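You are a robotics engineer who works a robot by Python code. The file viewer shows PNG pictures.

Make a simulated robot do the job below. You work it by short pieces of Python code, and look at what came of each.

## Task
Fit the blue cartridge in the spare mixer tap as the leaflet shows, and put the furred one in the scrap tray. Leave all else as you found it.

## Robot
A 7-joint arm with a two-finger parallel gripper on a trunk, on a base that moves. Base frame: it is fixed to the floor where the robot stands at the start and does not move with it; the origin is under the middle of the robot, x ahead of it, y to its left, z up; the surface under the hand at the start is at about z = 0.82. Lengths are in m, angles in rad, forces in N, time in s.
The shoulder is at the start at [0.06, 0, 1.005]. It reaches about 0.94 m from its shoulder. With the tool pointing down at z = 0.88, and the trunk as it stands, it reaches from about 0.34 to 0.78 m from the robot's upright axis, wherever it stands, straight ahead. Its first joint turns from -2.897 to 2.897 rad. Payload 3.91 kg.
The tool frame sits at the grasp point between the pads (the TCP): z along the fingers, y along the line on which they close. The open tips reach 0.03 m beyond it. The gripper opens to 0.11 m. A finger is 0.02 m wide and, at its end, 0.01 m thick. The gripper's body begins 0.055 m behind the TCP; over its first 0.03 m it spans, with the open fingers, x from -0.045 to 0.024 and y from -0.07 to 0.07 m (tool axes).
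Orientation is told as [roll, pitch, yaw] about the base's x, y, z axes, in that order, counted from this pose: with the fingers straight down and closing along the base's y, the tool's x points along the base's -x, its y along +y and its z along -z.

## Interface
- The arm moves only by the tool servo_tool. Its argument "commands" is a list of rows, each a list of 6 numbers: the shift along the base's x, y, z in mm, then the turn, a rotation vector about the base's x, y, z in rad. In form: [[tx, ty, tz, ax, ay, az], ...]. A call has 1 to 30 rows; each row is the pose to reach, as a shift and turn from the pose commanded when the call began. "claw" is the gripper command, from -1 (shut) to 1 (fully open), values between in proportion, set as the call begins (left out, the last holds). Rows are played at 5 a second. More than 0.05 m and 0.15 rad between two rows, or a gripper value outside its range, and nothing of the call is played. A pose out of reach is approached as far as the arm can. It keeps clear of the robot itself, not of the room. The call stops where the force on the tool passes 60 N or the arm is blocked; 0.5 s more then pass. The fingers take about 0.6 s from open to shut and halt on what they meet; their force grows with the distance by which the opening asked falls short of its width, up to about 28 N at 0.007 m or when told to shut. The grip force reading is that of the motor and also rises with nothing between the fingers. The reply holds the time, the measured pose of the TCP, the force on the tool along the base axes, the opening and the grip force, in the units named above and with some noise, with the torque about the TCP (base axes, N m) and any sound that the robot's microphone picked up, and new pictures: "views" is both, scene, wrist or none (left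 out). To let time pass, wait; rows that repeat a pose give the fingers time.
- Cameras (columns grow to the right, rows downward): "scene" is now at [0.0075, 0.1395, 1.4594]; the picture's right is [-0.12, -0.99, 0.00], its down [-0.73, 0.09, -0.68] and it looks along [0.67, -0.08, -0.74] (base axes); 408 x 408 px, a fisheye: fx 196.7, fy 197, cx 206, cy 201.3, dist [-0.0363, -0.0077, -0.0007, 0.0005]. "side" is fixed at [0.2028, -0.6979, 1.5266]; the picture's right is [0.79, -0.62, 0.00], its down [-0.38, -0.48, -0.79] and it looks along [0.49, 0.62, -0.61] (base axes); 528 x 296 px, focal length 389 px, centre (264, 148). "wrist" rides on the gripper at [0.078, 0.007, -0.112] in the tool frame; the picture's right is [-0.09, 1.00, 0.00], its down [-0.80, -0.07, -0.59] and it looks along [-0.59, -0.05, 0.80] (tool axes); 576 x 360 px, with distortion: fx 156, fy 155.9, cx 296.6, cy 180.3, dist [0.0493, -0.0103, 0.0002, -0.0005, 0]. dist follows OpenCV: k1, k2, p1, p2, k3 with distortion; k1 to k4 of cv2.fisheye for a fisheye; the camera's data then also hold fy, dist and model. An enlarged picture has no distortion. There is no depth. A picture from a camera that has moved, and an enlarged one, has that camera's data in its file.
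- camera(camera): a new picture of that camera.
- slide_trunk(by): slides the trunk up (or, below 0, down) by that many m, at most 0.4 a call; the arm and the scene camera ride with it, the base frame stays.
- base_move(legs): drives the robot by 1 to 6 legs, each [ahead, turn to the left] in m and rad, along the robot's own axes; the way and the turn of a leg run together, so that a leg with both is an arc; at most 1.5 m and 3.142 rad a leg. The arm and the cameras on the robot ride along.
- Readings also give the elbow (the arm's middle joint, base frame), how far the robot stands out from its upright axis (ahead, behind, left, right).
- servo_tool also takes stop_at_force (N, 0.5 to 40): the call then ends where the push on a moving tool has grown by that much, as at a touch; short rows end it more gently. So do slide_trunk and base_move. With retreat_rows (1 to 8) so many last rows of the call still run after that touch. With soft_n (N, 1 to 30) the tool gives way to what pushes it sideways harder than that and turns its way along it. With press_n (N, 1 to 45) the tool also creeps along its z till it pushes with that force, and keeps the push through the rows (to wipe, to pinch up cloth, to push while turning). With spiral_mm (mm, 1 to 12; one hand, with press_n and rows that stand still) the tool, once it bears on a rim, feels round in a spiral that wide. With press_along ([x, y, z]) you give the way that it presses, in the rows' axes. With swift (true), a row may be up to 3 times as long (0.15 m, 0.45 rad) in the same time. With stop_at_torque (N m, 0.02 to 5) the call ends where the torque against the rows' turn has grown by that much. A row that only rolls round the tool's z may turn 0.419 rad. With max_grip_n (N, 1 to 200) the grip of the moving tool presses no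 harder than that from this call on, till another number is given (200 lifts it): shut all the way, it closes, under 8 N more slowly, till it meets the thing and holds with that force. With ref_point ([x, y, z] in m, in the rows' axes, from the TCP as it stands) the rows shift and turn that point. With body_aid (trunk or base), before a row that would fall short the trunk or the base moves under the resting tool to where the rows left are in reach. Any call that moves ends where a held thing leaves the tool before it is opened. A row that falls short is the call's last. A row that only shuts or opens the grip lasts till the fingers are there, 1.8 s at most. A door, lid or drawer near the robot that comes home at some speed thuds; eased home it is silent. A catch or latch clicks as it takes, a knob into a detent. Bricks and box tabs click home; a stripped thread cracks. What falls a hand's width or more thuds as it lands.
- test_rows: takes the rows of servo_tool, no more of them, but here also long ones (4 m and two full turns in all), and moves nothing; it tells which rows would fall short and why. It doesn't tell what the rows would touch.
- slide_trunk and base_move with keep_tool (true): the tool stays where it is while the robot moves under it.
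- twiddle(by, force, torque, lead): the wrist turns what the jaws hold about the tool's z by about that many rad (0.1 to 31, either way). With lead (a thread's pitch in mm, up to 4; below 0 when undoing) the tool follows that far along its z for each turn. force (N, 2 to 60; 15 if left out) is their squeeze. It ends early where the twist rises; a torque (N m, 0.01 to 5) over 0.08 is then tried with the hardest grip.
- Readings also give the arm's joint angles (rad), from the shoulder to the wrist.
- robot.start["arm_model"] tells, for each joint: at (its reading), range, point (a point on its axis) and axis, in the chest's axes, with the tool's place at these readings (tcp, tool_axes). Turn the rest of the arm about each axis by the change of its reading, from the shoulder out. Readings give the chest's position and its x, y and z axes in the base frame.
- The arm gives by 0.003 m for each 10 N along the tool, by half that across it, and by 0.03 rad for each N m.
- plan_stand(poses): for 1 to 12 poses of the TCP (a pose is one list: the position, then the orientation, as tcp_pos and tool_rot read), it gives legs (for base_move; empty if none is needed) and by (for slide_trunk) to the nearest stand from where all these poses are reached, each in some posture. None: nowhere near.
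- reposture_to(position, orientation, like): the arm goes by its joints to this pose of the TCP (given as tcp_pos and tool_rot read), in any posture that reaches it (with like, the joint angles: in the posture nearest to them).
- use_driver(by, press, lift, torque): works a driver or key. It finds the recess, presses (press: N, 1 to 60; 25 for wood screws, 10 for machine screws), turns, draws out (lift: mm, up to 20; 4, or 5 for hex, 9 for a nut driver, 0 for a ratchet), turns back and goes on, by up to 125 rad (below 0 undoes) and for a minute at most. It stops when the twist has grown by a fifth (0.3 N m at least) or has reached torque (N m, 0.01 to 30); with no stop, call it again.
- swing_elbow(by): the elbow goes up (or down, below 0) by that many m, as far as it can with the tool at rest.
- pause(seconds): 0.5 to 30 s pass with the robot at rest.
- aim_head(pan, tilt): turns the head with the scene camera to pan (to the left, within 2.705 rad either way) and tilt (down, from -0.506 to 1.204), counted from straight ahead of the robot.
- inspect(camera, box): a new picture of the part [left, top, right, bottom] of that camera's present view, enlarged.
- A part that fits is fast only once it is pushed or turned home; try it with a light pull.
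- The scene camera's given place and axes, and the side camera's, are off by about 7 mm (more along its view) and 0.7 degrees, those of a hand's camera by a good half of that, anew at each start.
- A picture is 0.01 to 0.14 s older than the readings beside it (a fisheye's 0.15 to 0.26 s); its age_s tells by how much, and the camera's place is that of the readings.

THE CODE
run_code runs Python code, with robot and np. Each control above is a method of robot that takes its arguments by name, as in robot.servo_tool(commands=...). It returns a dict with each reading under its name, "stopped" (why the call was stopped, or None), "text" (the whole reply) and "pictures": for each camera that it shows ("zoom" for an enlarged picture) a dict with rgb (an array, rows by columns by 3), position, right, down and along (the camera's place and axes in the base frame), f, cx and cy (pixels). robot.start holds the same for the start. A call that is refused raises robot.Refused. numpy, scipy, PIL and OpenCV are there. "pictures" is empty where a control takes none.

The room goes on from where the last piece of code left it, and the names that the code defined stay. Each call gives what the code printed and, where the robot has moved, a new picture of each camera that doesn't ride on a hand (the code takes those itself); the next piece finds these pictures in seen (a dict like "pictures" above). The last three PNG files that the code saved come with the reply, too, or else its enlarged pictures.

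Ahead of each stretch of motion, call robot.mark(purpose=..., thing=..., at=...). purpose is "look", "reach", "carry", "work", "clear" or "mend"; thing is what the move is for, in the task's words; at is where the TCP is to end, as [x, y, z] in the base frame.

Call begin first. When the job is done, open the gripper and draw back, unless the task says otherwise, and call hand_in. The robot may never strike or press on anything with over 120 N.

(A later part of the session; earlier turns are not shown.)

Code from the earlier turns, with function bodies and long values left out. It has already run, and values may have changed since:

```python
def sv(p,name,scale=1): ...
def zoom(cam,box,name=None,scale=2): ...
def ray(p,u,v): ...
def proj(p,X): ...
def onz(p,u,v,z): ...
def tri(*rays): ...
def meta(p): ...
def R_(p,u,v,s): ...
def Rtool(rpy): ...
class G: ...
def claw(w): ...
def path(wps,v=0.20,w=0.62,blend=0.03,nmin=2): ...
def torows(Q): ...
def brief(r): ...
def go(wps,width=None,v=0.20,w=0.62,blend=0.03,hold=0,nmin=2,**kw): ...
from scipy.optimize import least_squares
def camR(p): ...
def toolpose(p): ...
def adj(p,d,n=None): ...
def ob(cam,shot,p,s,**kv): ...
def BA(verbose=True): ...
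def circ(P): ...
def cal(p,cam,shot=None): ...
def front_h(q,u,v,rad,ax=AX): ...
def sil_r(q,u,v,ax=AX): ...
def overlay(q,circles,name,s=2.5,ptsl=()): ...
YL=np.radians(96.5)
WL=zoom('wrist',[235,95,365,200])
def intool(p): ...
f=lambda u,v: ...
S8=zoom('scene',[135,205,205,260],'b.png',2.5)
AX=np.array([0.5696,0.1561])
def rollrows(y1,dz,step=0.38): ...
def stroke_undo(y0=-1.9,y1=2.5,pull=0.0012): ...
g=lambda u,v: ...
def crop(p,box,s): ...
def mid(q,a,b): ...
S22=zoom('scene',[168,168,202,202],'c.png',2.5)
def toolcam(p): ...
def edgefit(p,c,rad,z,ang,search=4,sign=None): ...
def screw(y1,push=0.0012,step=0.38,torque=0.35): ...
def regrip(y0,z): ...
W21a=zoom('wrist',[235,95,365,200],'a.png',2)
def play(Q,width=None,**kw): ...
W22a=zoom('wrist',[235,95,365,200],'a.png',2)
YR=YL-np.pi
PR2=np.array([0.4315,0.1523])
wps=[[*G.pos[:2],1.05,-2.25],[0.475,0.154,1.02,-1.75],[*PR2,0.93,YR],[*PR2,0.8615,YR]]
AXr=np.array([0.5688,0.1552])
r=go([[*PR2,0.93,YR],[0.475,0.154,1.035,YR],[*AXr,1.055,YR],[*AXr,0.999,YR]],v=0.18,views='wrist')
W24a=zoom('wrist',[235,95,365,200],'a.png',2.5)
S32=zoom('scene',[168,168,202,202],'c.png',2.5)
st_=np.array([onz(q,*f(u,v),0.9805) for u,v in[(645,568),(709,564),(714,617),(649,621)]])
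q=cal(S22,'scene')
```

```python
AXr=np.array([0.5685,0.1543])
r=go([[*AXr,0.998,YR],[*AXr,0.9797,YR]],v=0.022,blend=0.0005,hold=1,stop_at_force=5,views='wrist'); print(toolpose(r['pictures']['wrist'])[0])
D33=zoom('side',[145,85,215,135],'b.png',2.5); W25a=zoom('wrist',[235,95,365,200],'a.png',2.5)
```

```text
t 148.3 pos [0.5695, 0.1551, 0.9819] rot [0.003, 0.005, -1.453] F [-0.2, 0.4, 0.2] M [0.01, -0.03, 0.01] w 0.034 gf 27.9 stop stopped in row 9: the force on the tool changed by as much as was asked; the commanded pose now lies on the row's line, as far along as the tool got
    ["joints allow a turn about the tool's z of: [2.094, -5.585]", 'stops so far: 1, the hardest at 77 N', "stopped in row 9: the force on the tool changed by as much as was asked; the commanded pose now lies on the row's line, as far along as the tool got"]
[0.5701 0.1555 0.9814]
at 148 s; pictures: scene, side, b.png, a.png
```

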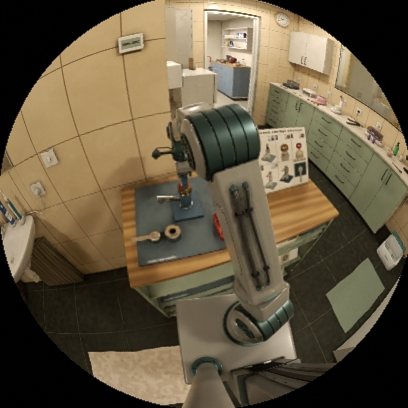

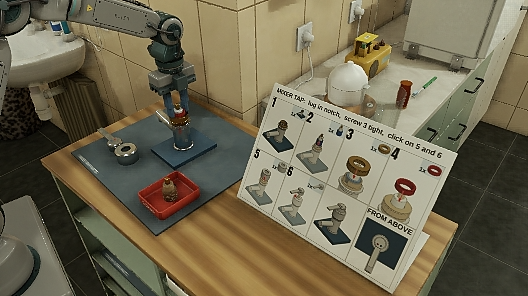

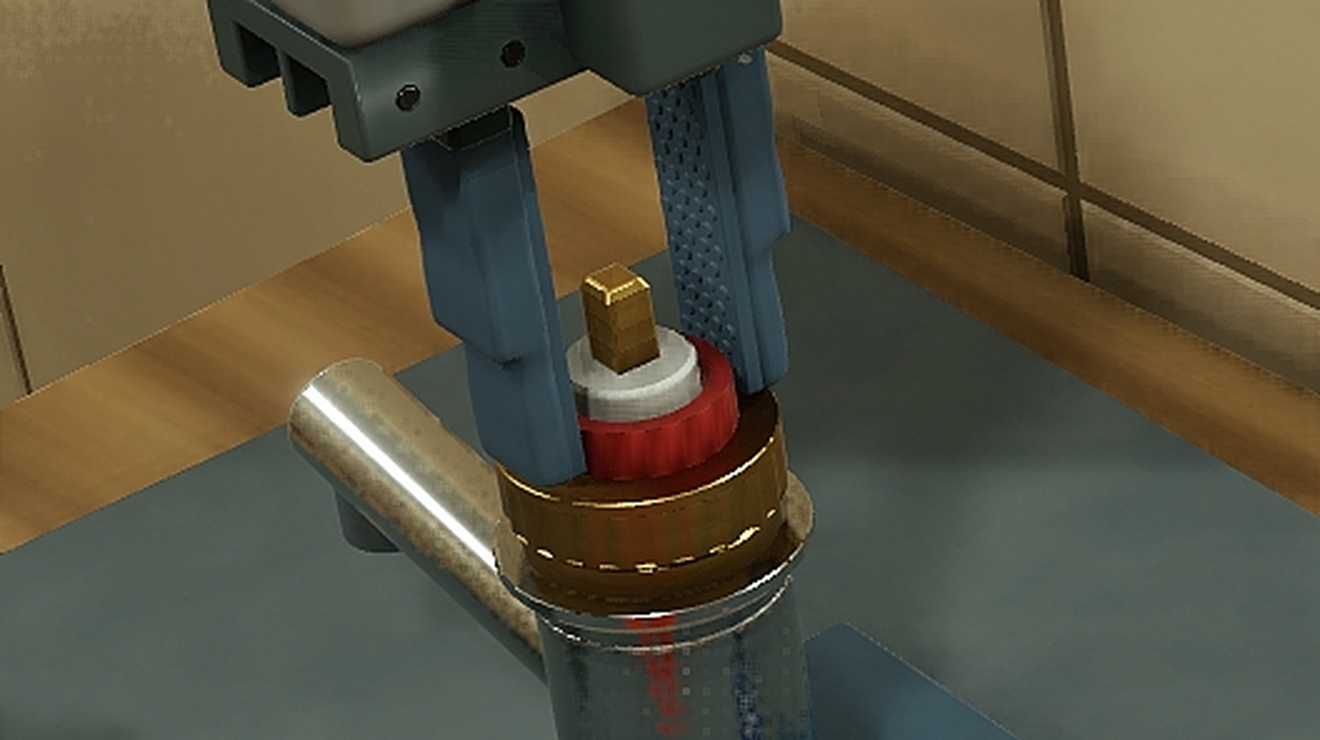

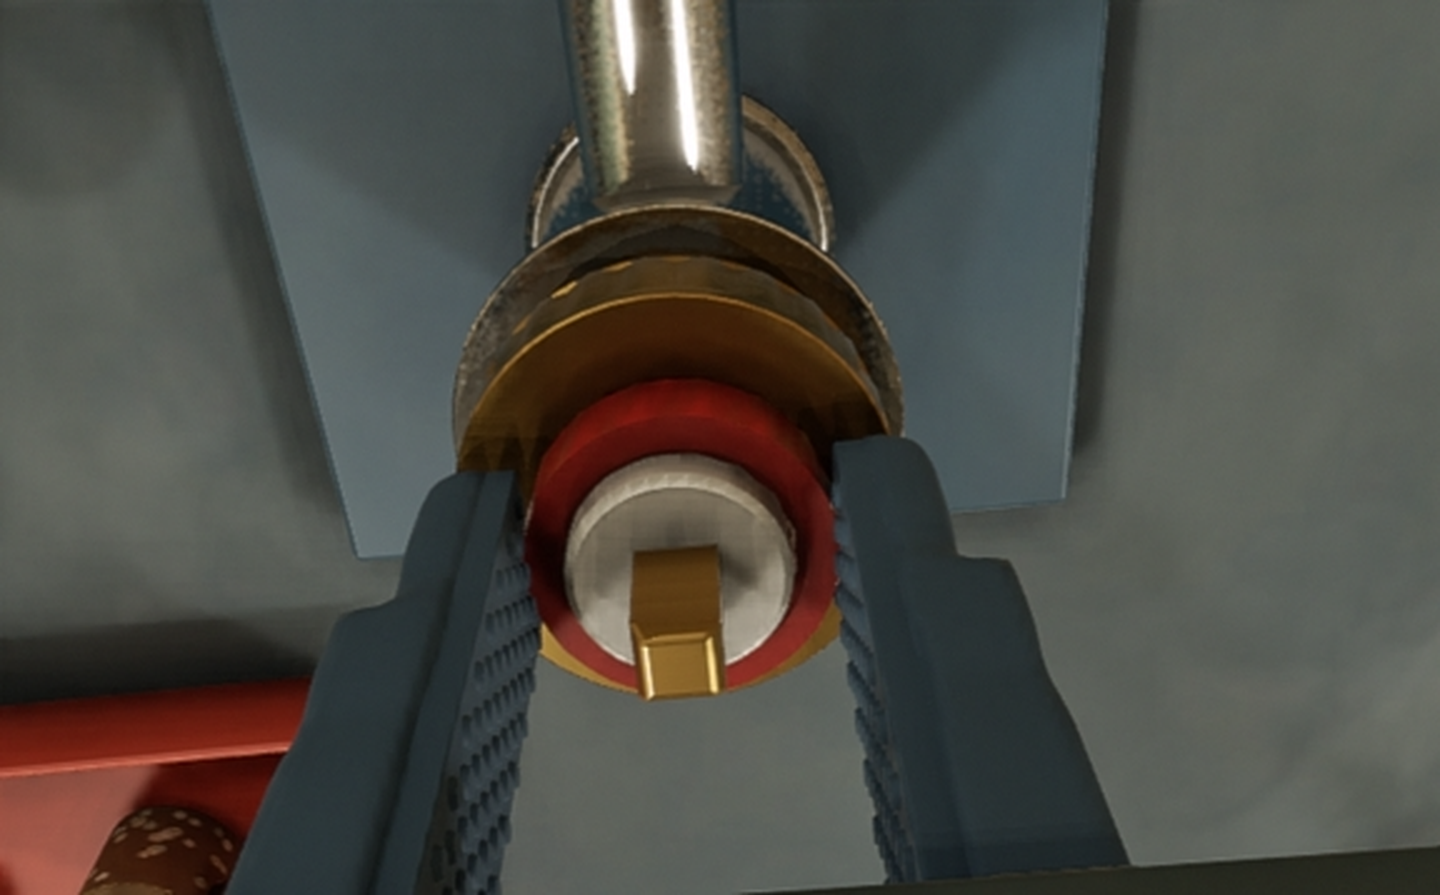

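```python
G.pos=np.array([*AXr,0.9814]); G.yaw=YR
robot.mark(purpose='clear',thing='red ring of the mixer tap',at=[*AXr,0.982])
r=play([[*AXr,0.9818,YR]]*2,width=0.078); assert not r['stopped']
PC2=np.array([0.4212,0.2142])
robot.mark(purpose='reach',thing='chrome cap of the mixer tap',at=[*PC2,0.867])
r=go([[*AXr,1.05,YR],[0.47,0.195,1.03,YR],[*PC2,0.95,YR],[*PC2,0.867,YR]],v=0.18,views='wrist'); print(toolpose(r['pictures']['wrist'])[0],r['joint angles'])
D34=zoom('side',[145,85,215,135],'b.png',2.5); W26a=zoom('wrist',[215,95,385,220],'a.png',2.5)
```

```text
t 149.1 pos [0.5696, 0.1552, 0.9818] rot [0.003, 0.005, -1.453] F [0.0, -0.4, -0.7] M [-0.02, 0.01, -0.02] w 0.0786 gf 0.0 stop None
    ["joints allow a turn about the tool's z of: [2.094, -5.585]", 'stops so far: 1, the hardest at 77 N']
t 152.0 pos [0.4238, 0.2149, 0.8669] rot [0.002, 0.005, -1.453] F [0.4, -0.6, 0.1] M [-0.03, 0.0, -0.01] w 0.0786 gf 0.1 stop None
    ["joints allow a turn about the tool's z of: [2.094, -5.934]", 'stops so far: 1, the hardest at 77 N']
[0.4224 0.2152 0.8671] [-0.698, 0.422, -0.192, 2.117, 0.141, 0.607, 1.859]
at 152 s; pictures: scene, side, b.png, a.png
```

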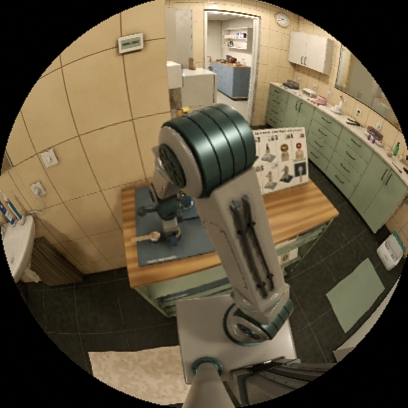

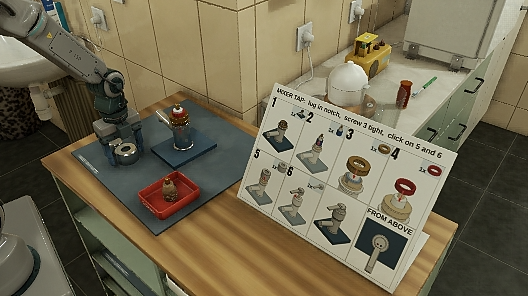

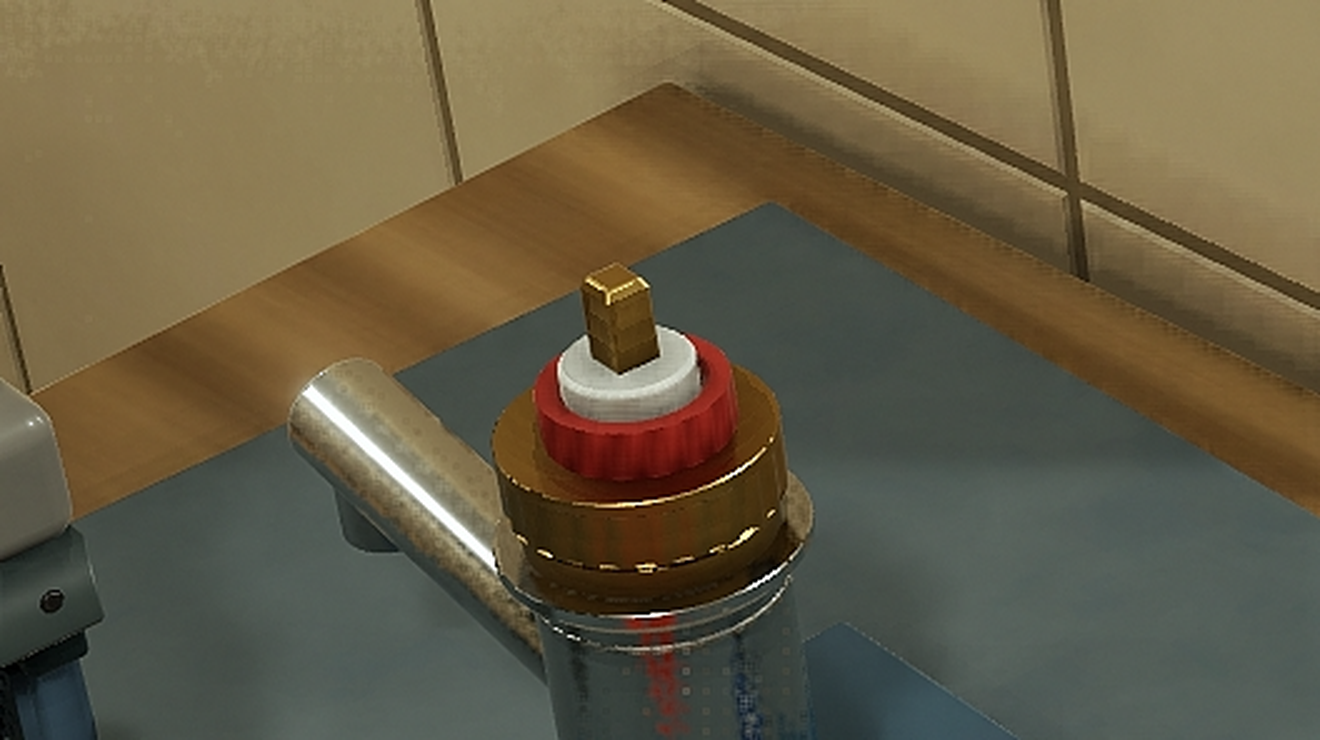

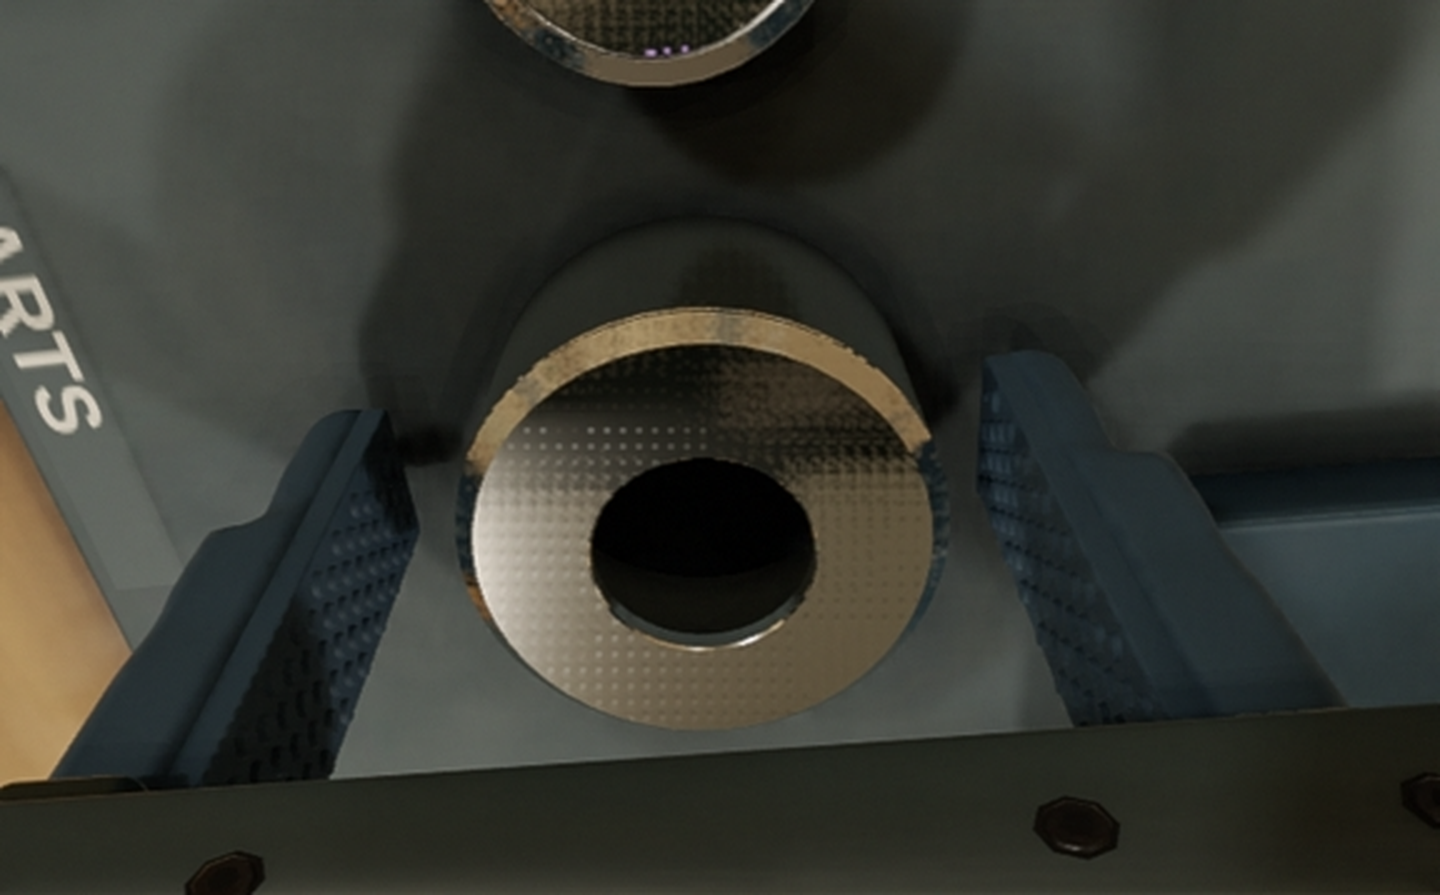

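```python
PC3=PC2+np.array([0.002,0.0])
r=play([[*PC3,0.867,YR]],width=0.070)
r=play([[*PC3,0.867,YR]]*2,width=0.0)
assert 0.056<r['gripper_width']<0.061 and not r['stopped']
AXk=np.array([0.5684,0.1553])
robot.mark(purpose='carry',thing='chrome cap of the mixer tap',at=[*AXk,0.967])
r=go([[*PC3,0.95,YR],[0.47,0.195,1.045,YR],[*AXk,1.068,YR],[*AXk,0.995,YR]],v=0.18,views='wrist'); print(toolpose(r['pictures']['wrist'])[0])
D35=zoom('side',[145,80,215,130],'b.png',2.5); W27a=zoom('wrist',[215,95,385,220],'a.png',2.5); S35=zoom('scene',[168,168,202,202],'c.png',2.5)
```

```text
t 152.6 pos [0.4253, 0.2154, 0.868] rot [0.002, 0.005, -1.453] F [0.4, 0.7, -0.8] M [0.0, 0.0, 0.0] w 0.0705 gf 0.2 stop None
    ["joints allow a turn about the tool's z of: [2.094, -5.934]", 'stops so far: 1, the hardest at 77 N']
t 153.7 pos [0.4237, 0.2145, 0.8667] rot [0.002, 0.005, -1.453] F [-0.5, 0.2, 0.8] M [-0.01, 0.02, 0.03] w 0.0578 gf 27.9 stop None
    ['mean force: [-0.13, -0.2, 0.33]', "joints allow a turn about the tool's z of: [2.094, -5.934]", 'stops so far: 1, the hardest at 77 N']
t 156.6 pos [0.5693, 0.1553, 0.9945] rot [0.002, 0.005, -1.453] F [-0.4, -0.6, -0.4] M [-0.02, 0.02, 0.02] w 0.0578 gf 28.4 stop None
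    ["joints allow a turn about the tool's z of: [2.094, -5.585]", 'stops so far: 1, the hardest at 77 N']
[0.5709 0.1551 0.9955]
at 157 s; pictures: scene, side, b.png, a.png, c.png
```

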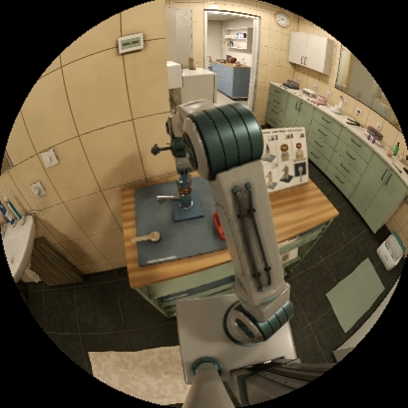

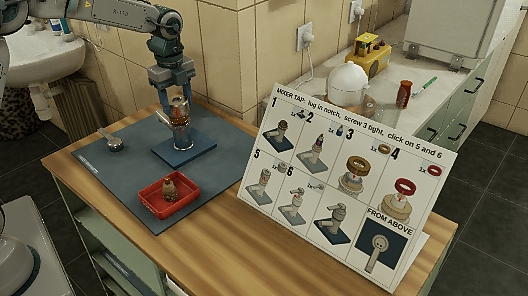

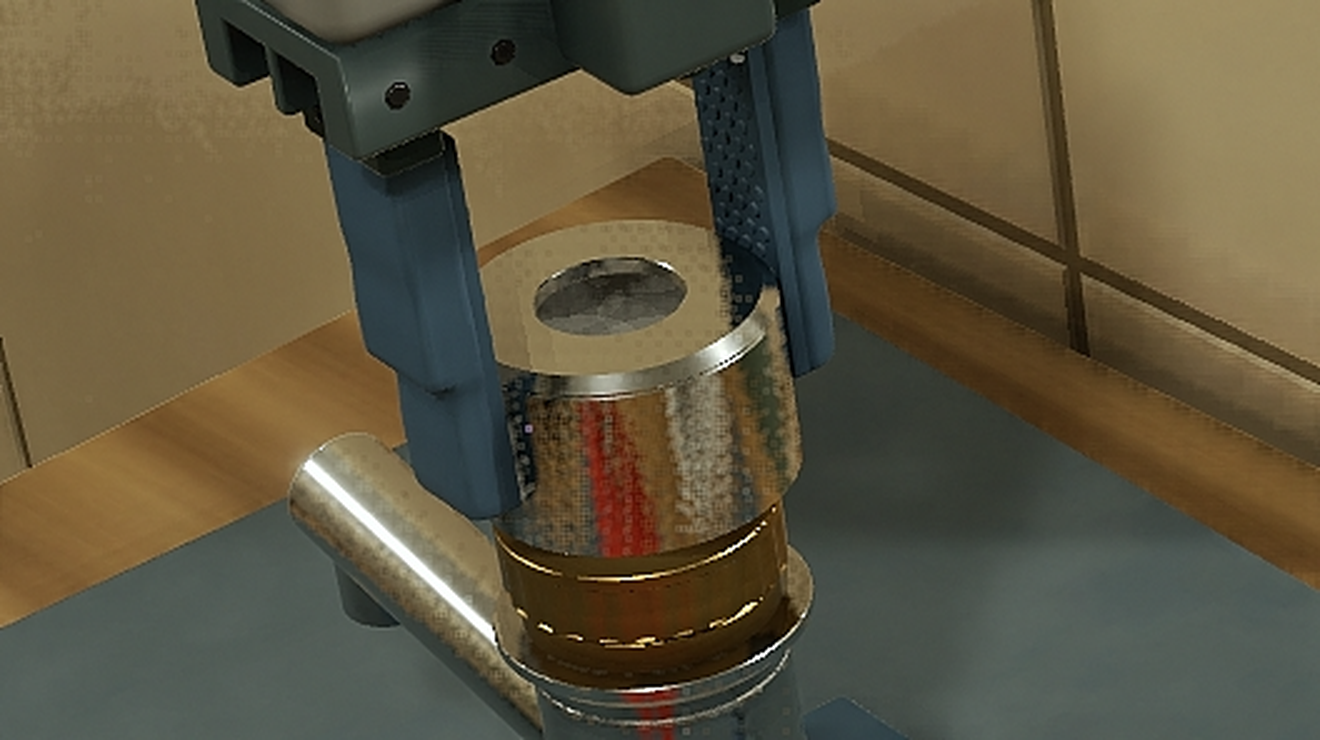

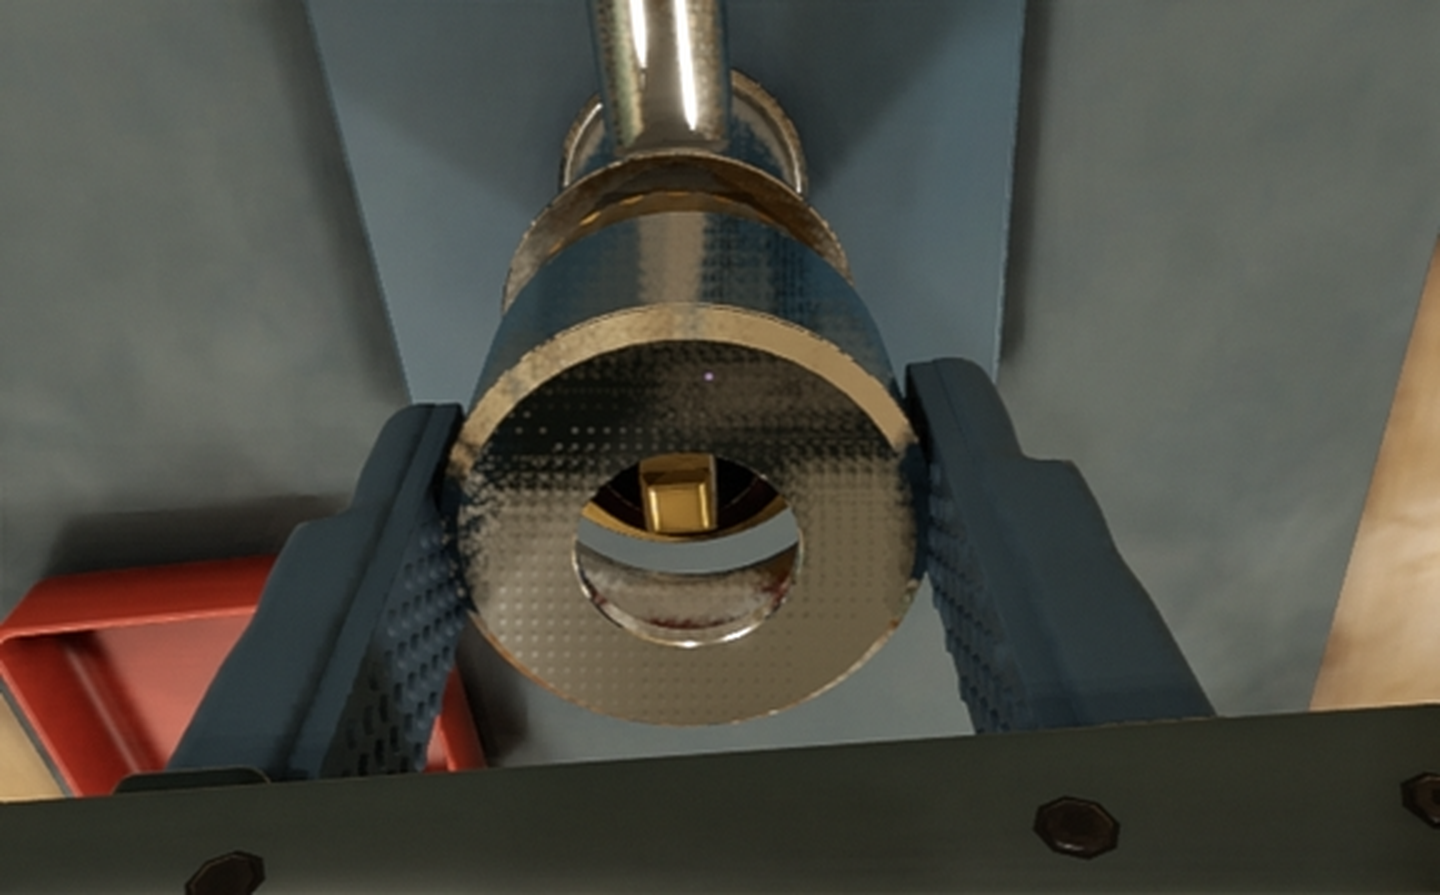

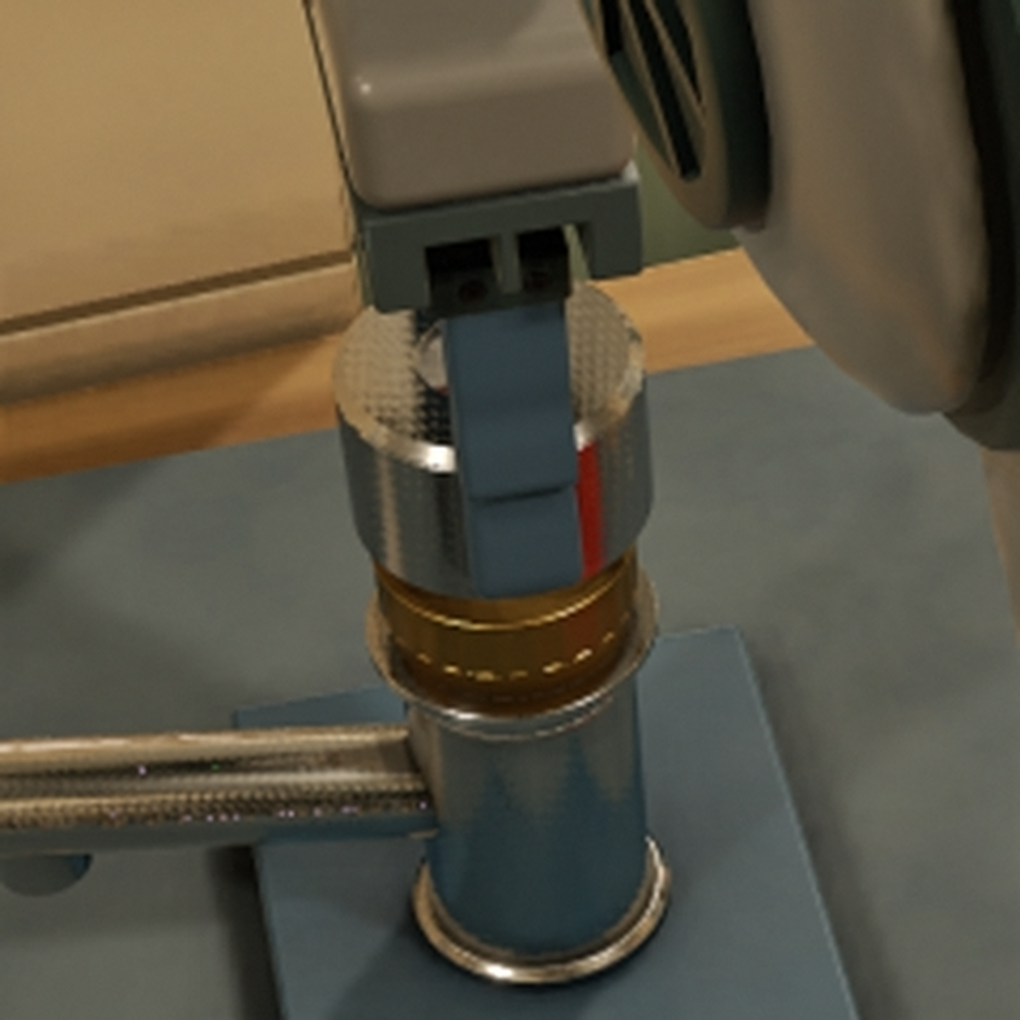

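```python
q=intool(W27a)
for dz in(.0025,.0035): print('cap',circ([onz(q,*f(u,v),0.995-dz) for u,v in[(688,339),(458,530),(919,523),(530,388),(845,384),(688,725),(528,672),(850,672)]]))
print('stem',onz(q,*f(679,508),0.9805))
print('flange',circ([onz(q,*f(u,v),0.9255) for u,v in[(680,153),(503,300),(852,280),(560,193),(805,200)]]))
q=cal(S35,'scene'); print('scene cap',mid(q,(349,515),(654,500)),mid(q,(333,385),(646,372)),'flange',mid(q,(367,632),(660,612)))
q=cal(D35,'side'); print('side cap right',sil_r(q,*f(801,450),AX),'flange',mid(q,(495,631),(814,590)),'hole',mid(q,(534,303),(687,288)))
```

```text
cap (array([0.5686, 0.1557]), np.float64(0.027134339098022892), np.float64(0.00018532907266274857))
cap (array([0.5686, 0.1551]), np.float64(0.027377225614392868), np.float64(0.00018698800132420712))
stem [0.5673 0.1549 0.9805]
flange (array([0.5669, 0.1549]), np.float64(0.02956512887259652), np.float64(0.00014924201078393194))
scene cap (np.float64(0.06), np.float64(59.6)) (np.float64(0.53), np.float64(59.2)) flange (np.float64(-0.13), np.float64(59.2))
side cap right 0.031069639805971272 flange (np.float64(0.31), np.float64(58.8)) hole (np.float64(1.71), np.float64(27.0))
at 157 s; pictures: none, as the robot has not moved
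```

```python
AXk=np.array([0.5671,0.1552])
robot.mark(purpose='work',thing='chrome cap of the mixer tap',at=[*AXk,0.9665])
r=go([[*AXk,0.993,YR],[*AXk,0.9615,YR]],v=0.024,blend=0.0005,hold=1,stop_at_force=25,views='wrist'); print(toolpose(r['pictures']['wrist'])[0])
D36=zoom('side',[145,85,215,135],'b.png',2.5); W28a=zoom('wrist',[215,95,385,220],'a.png',2.5)
```

```text
t 159.2 pos [0.5695, 0.1551, 0.9669] rot [0.002, 0.005, -1.453] F [0.7, 0.7, 11.3] M [-0.03, 0.14, 0.01] w 0.0578 gf 28.3 stop None
    ["joints allow a turn about the tool's z of: [2.094, -5.585]", 'heard: snap', 'stops so far: 1, the hardest at 77 N']
[0.569  0.1559 0.9678]
at 159 s; pictures: scene, side, b.png, a.png
```

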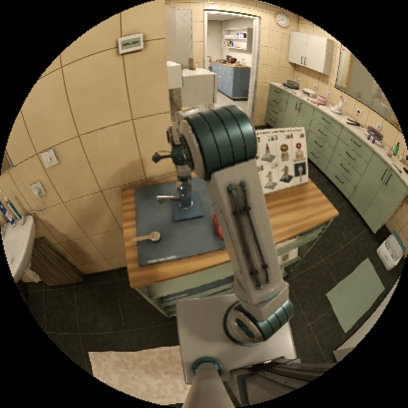

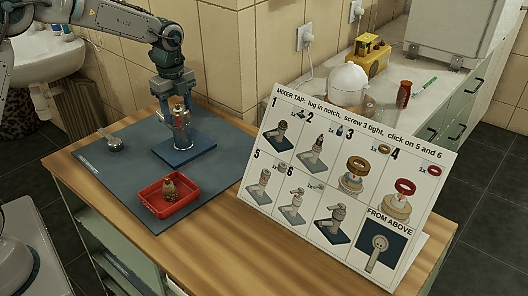

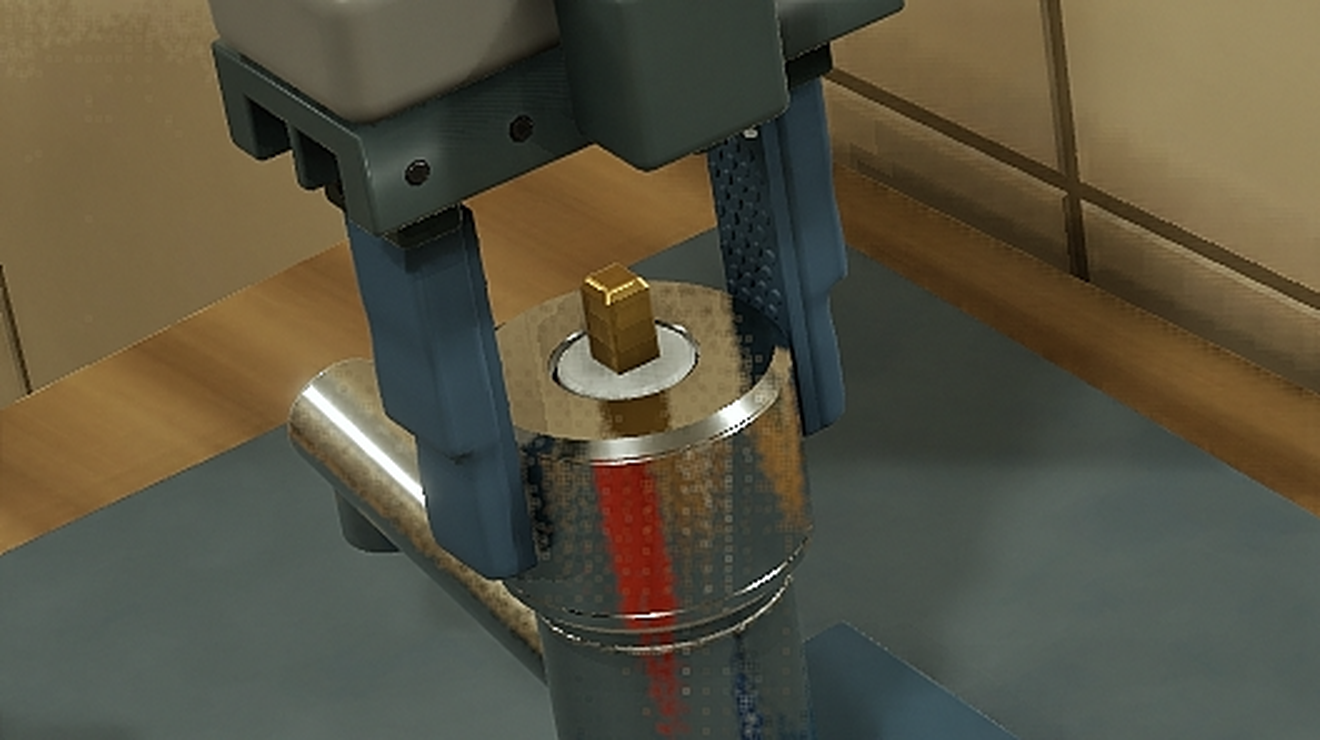

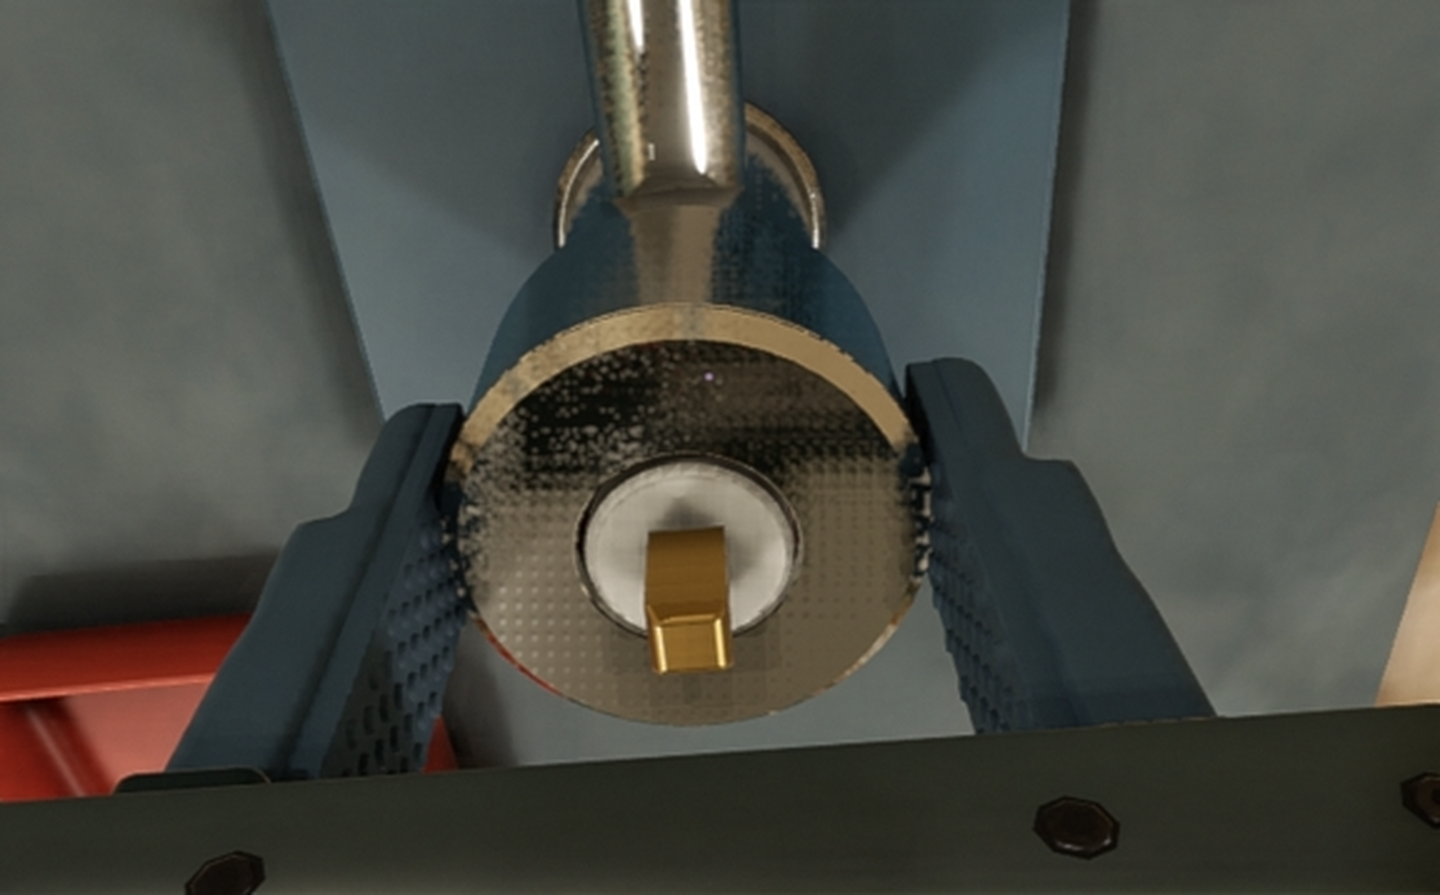

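```python
r=play([[*AXk,0.9645,YR],[*AXk,0.967,YR],[*AXk,0.9685,YR],[*AXk,0.9685,YR],[*AXk,0.9685,YR]],views='wrist'); print(toolpose(r['pictures']['wrist'])[0])
D37=zoom('side',[145,85,215,135],'b.png',2)
q=intool(W28a)
sc=np.array([onz(q,*f(u,v),0.9805-0.006) for u,v in[(654,623),(721,619),(727,669),(660,673)]]); print(np.degrees(np.arctan2(*(sc[0]+sc[1]-sc[2]-sc[3])[1::-1])),np.degrees(np.arctan2(*(sc[1]+sc[2]-sc[0]-sc[3])[1::-1]))+90)
```

```text
t 160.3 pos [0.5695, 0.1551, 0.9669] rot [0.002, 0.005, -1.453] F [0.0, -1.4, -4.8] M [-0.02, 0.01, 0.01] w 0.0578 gf 27.9 stop None
    ['mean force: [0.31, -0.75, -4.1]', "joints allow a turn about the tool's z of: [2.094, -5.585]", 'stops so far: 1, the hardest at 77 N']
[0.5691 0.1558 0.9678]
96.47320609230279 95.48165571789221
at 160 s; pictures: scene, side, b.png
```

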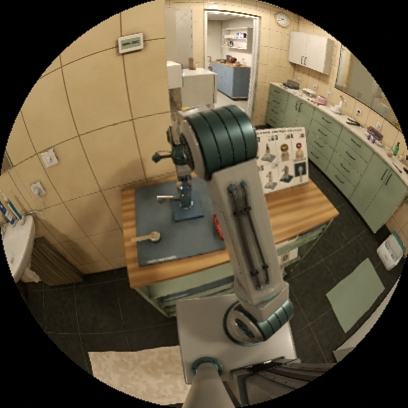

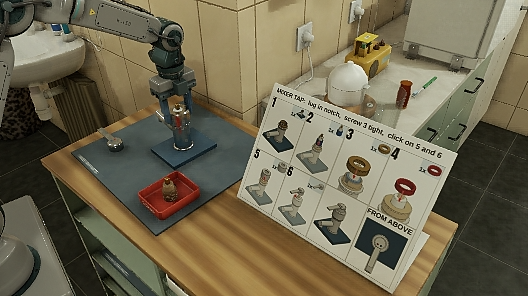

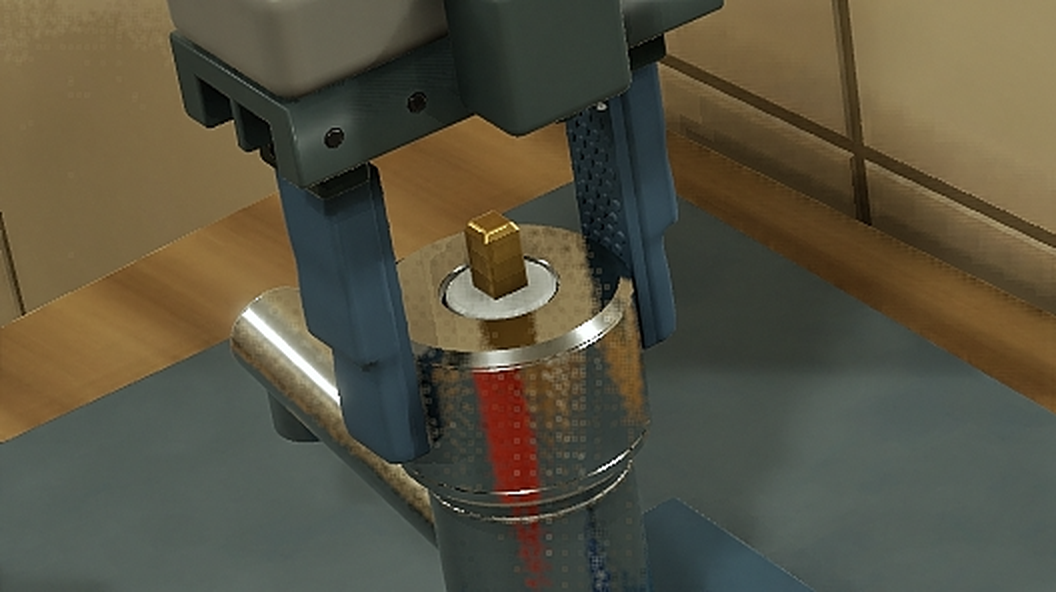

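```python
gp=G.pos.copy(); G.pos=np.array([*PC2,0.867]); q=intool(W26a); G.pos=gp
P=np.array([onz(q,*f(u,v),0.8525)[:2] for u,v in[(520,0),(580,43),(650,58),(720,44),(782,0)]])
c=least_squares(lambda c:np.linalg.norm(P-c,axis=1)-0.0182,[0.415,0.285]).x; print(c,circ(np.c_[P,np.zeros(5)]))
PL2=np.array([c[0],c[1]]) if np.linalg.norm(c-[0.4155,0.284])<0.004 else np.array([0.4155,0.284])
robot.mark(purpose='clear',thing='chrome cap of the mixer tap',at=[*AXk,0.9685])
r=play([[*AXk,0.9675,YR]]*2,width=0.072); assert not r['stopped']
robot.mark(purpose='reach',thing='lever of the mixer tap',at=[*PL2,0.862])
r=go([[*AXk,1.05,YR],[0.465,0.245,1.02,YR],[*PL2,0.935,YR],[*PL2,0.862,YR]],v=0.18,views='wrist'); print(toolpose(r['pictures']['wrist'])[0],r['joint angles'])
D38=zoom('side',[145,85,215,135],'b.png',2.5); W29a=zoom('wrist',[235,95,365,200],'a.png',2.5); W29b=zoom('wrist',[200,0,400,200],'c.png',2)
```

```text
[0.4164 0.2841] (array([0.4164, 0.2842]), np.float64(0.018272115099010503), np.float64(2.671121247017458e-05))
t 160.8 pos [0.5693, 0.1562, 0.9698] rot [0.002, 0.005, -1.453] F [-0.3, -0.4, 0.0] M [0.05, 0.02, 0.06] w 0.0719 gf 0.0 stop None
    ["joints allow a turn about the tool's z of: [2.094, -5.585]", 'stops so far: 1, the hardest at 77 N']
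t 164.1 pos [0.4177, 0.2837, 0.863] rot [0.002, 0.005, -1.453] F [0.7, -0.5, 0.2] M [-0.02, -0.01, 0.02] w 0.0719 gf 0.1 stop None
    ["joints allow a turn about the tool's z of: [1.745, -6.109]", 'stops so far: 1, the hardest at 77 N']
[0.4185 0.2842 0.8638] [-0.803, 0.497, -0.162, 1.997, 0.129, 0.654, 2.009]
at 164 s; pictures: scene, side, b.png, a.png, c.png
```

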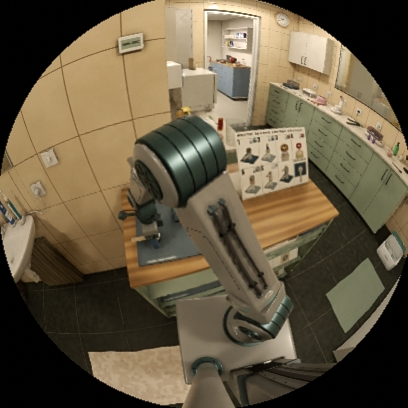

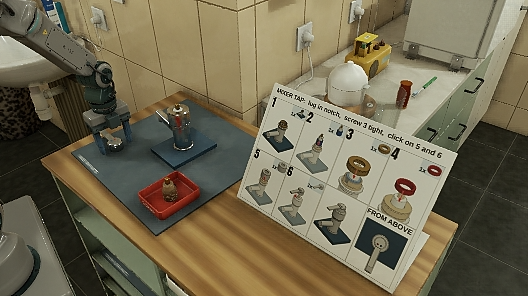

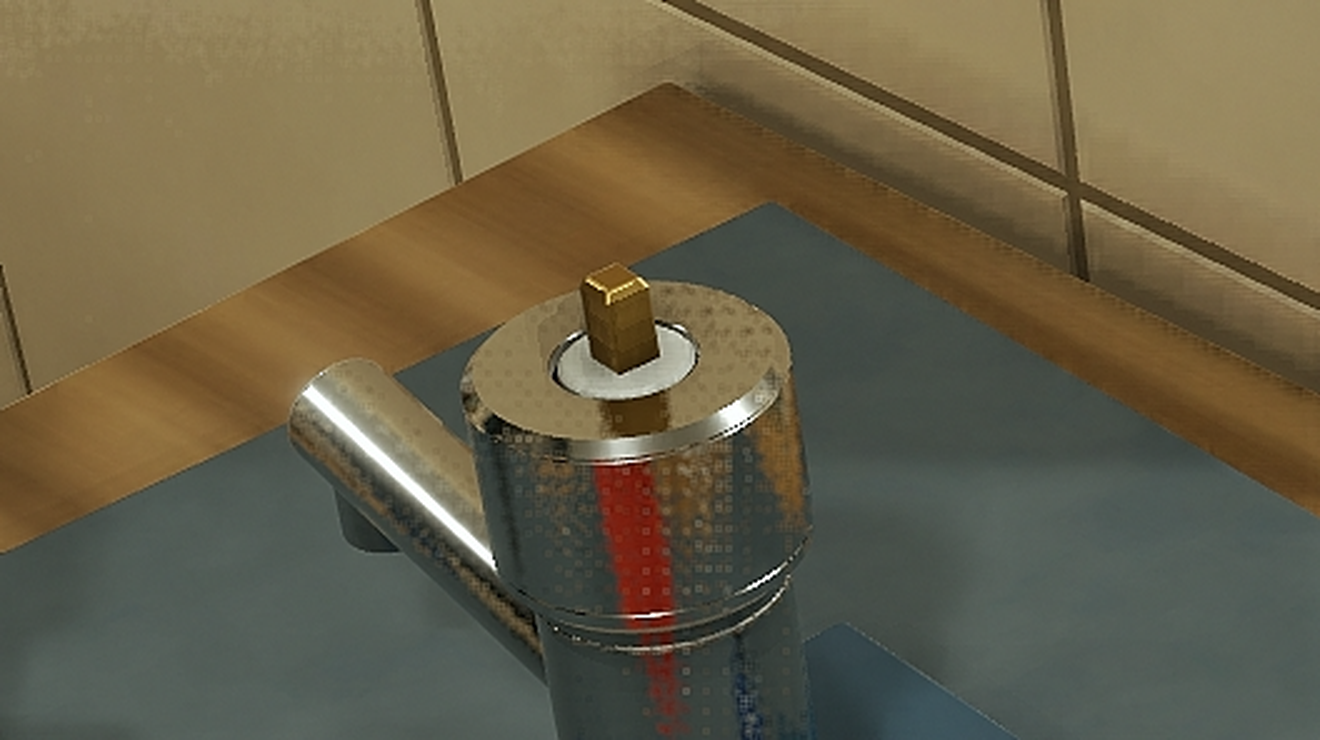

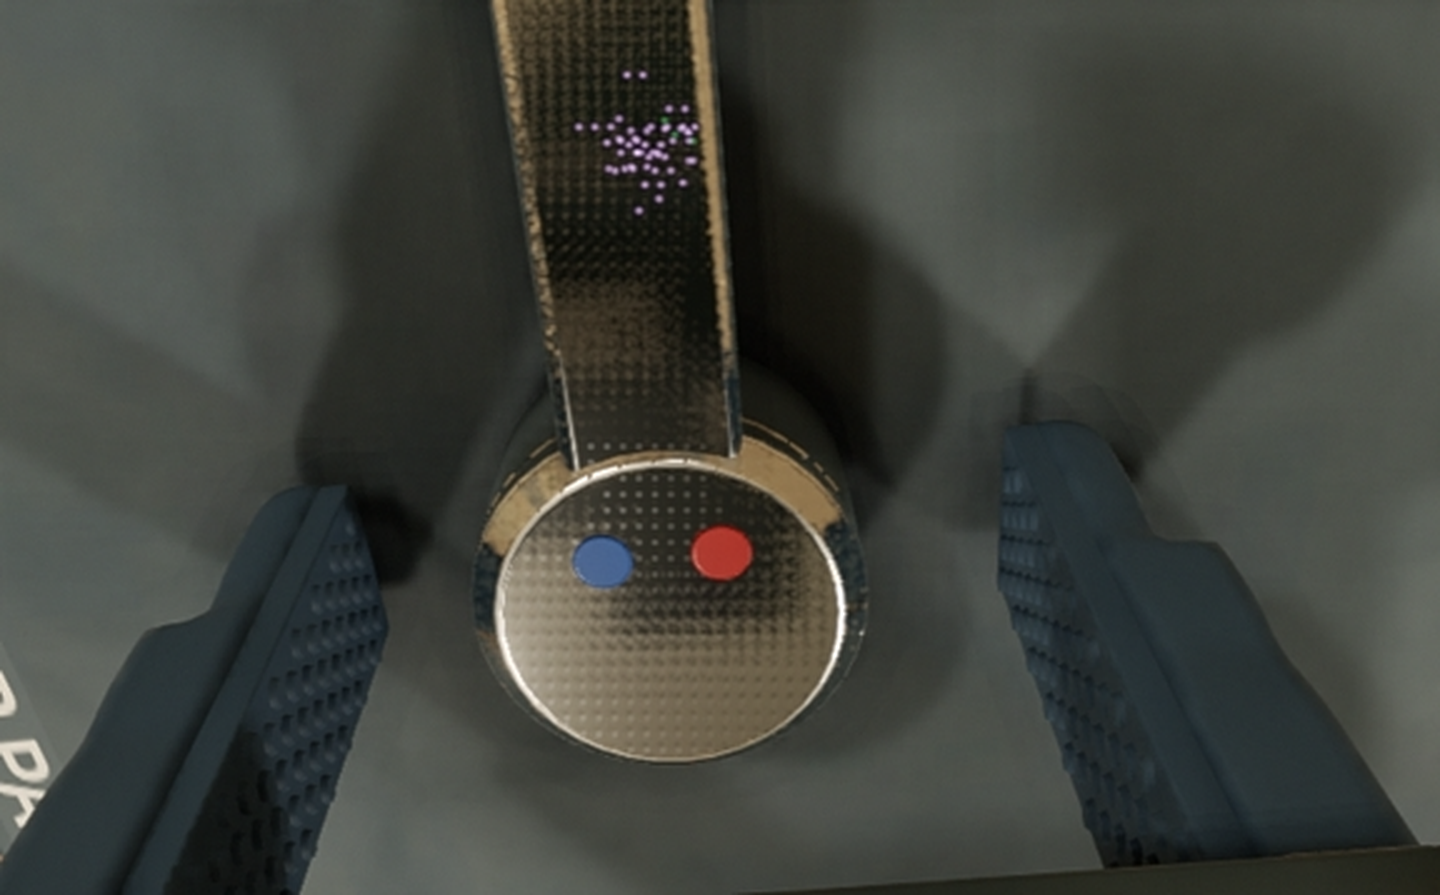

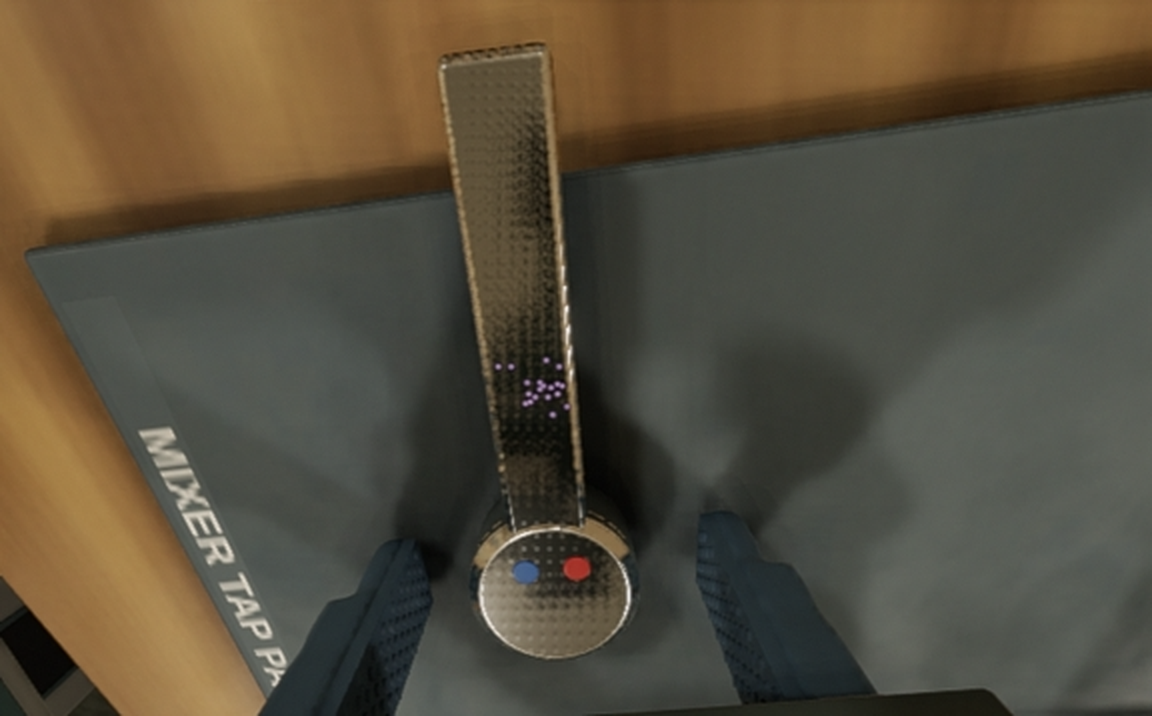

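```python
q=intool(W29a)
pp=[(670,463),(497,612),(843,606),(545,502),(793,497),(670,762),(545,720),(797,716)]
for z in(.850,.8515,.853): print(z,circ([onz(q,*f(u,v),z) for u,v in pp]),np.linalg.norm(onz(q,*f(602.5,561.5),z)-onz(q,*f(722,553),z)))
qq=toolcam(WL); print('held before',np.linalg.norm(onz(qq,*f(630,690),-.0088)-onz(qq,*f(744,680),-.0088)))
c=circ([onz(q,*f(u,v),.8515) for u,v in pp])[0]
e=onz(intool(W29b),*g(495,55),0.859); print('lever dir',np.degrees(np.arctan2(*(e[:2]-c)[::-1])),e)
PL3=c.copy()
r=play([[*PL3,0.862,YR]],width=0.055)
r=play([[*PL3,0.862,YR]]*2,width=0.0)
W30a=zoom('wrist',[235,95,365,200],'a.png',2.5); W30b=zoom('wrist',[200,0,400,200],'c.png',2)
```

```text
0.85 (array([0.4152, 0.283 ]), np.float64(0.018570372751336994), np.float64(0.0003050148354188013)) 0.012263661803582829
0.8515 (array([0.4152, 0.2839]), np.float64(0.018340567134589248), np.float64(0.0003012403219339288)) 0.012111900802226457
0.853 (array([0.4152, 0.2848]), np.float64(0.018110761517851362), np.float64(0.0002974658084490434)) 0.01196013980087013
held before 0.012181490261964231
lever dir 95.71124490236113 [0.406 0.376 0.859]
t 164.6 pos [0.4173, 0.284, 0.863] rot [0.002, 0.005, -1.453] F [-0.1, 0.3, -0.4] M [0.01, -0.03, 0.0] w 0.055 gf 0.1 stop None
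    ["joints allow a turn about the tool's z of: [1.745, -6.109]", 'stops so far: 1, the hardest at 77 N']
t 165.4 pos [0.4173, 0.2841, 0.8631] rot [0.002, 0.003, -1.453] F [0.0, -0.5, 0.2] M [-0.02, -0.03, -0.01] w 0.0411 gf 27.7 stop None
    ['mean force: [-0.04, -0.21, 0.18]', "joints allow a turn about the tool's z of: [1.745, -6.109]", 'stops so far: 1, the hardest at 77 N']
at 165 s; pictures: scene, side, a.png, c.png
```

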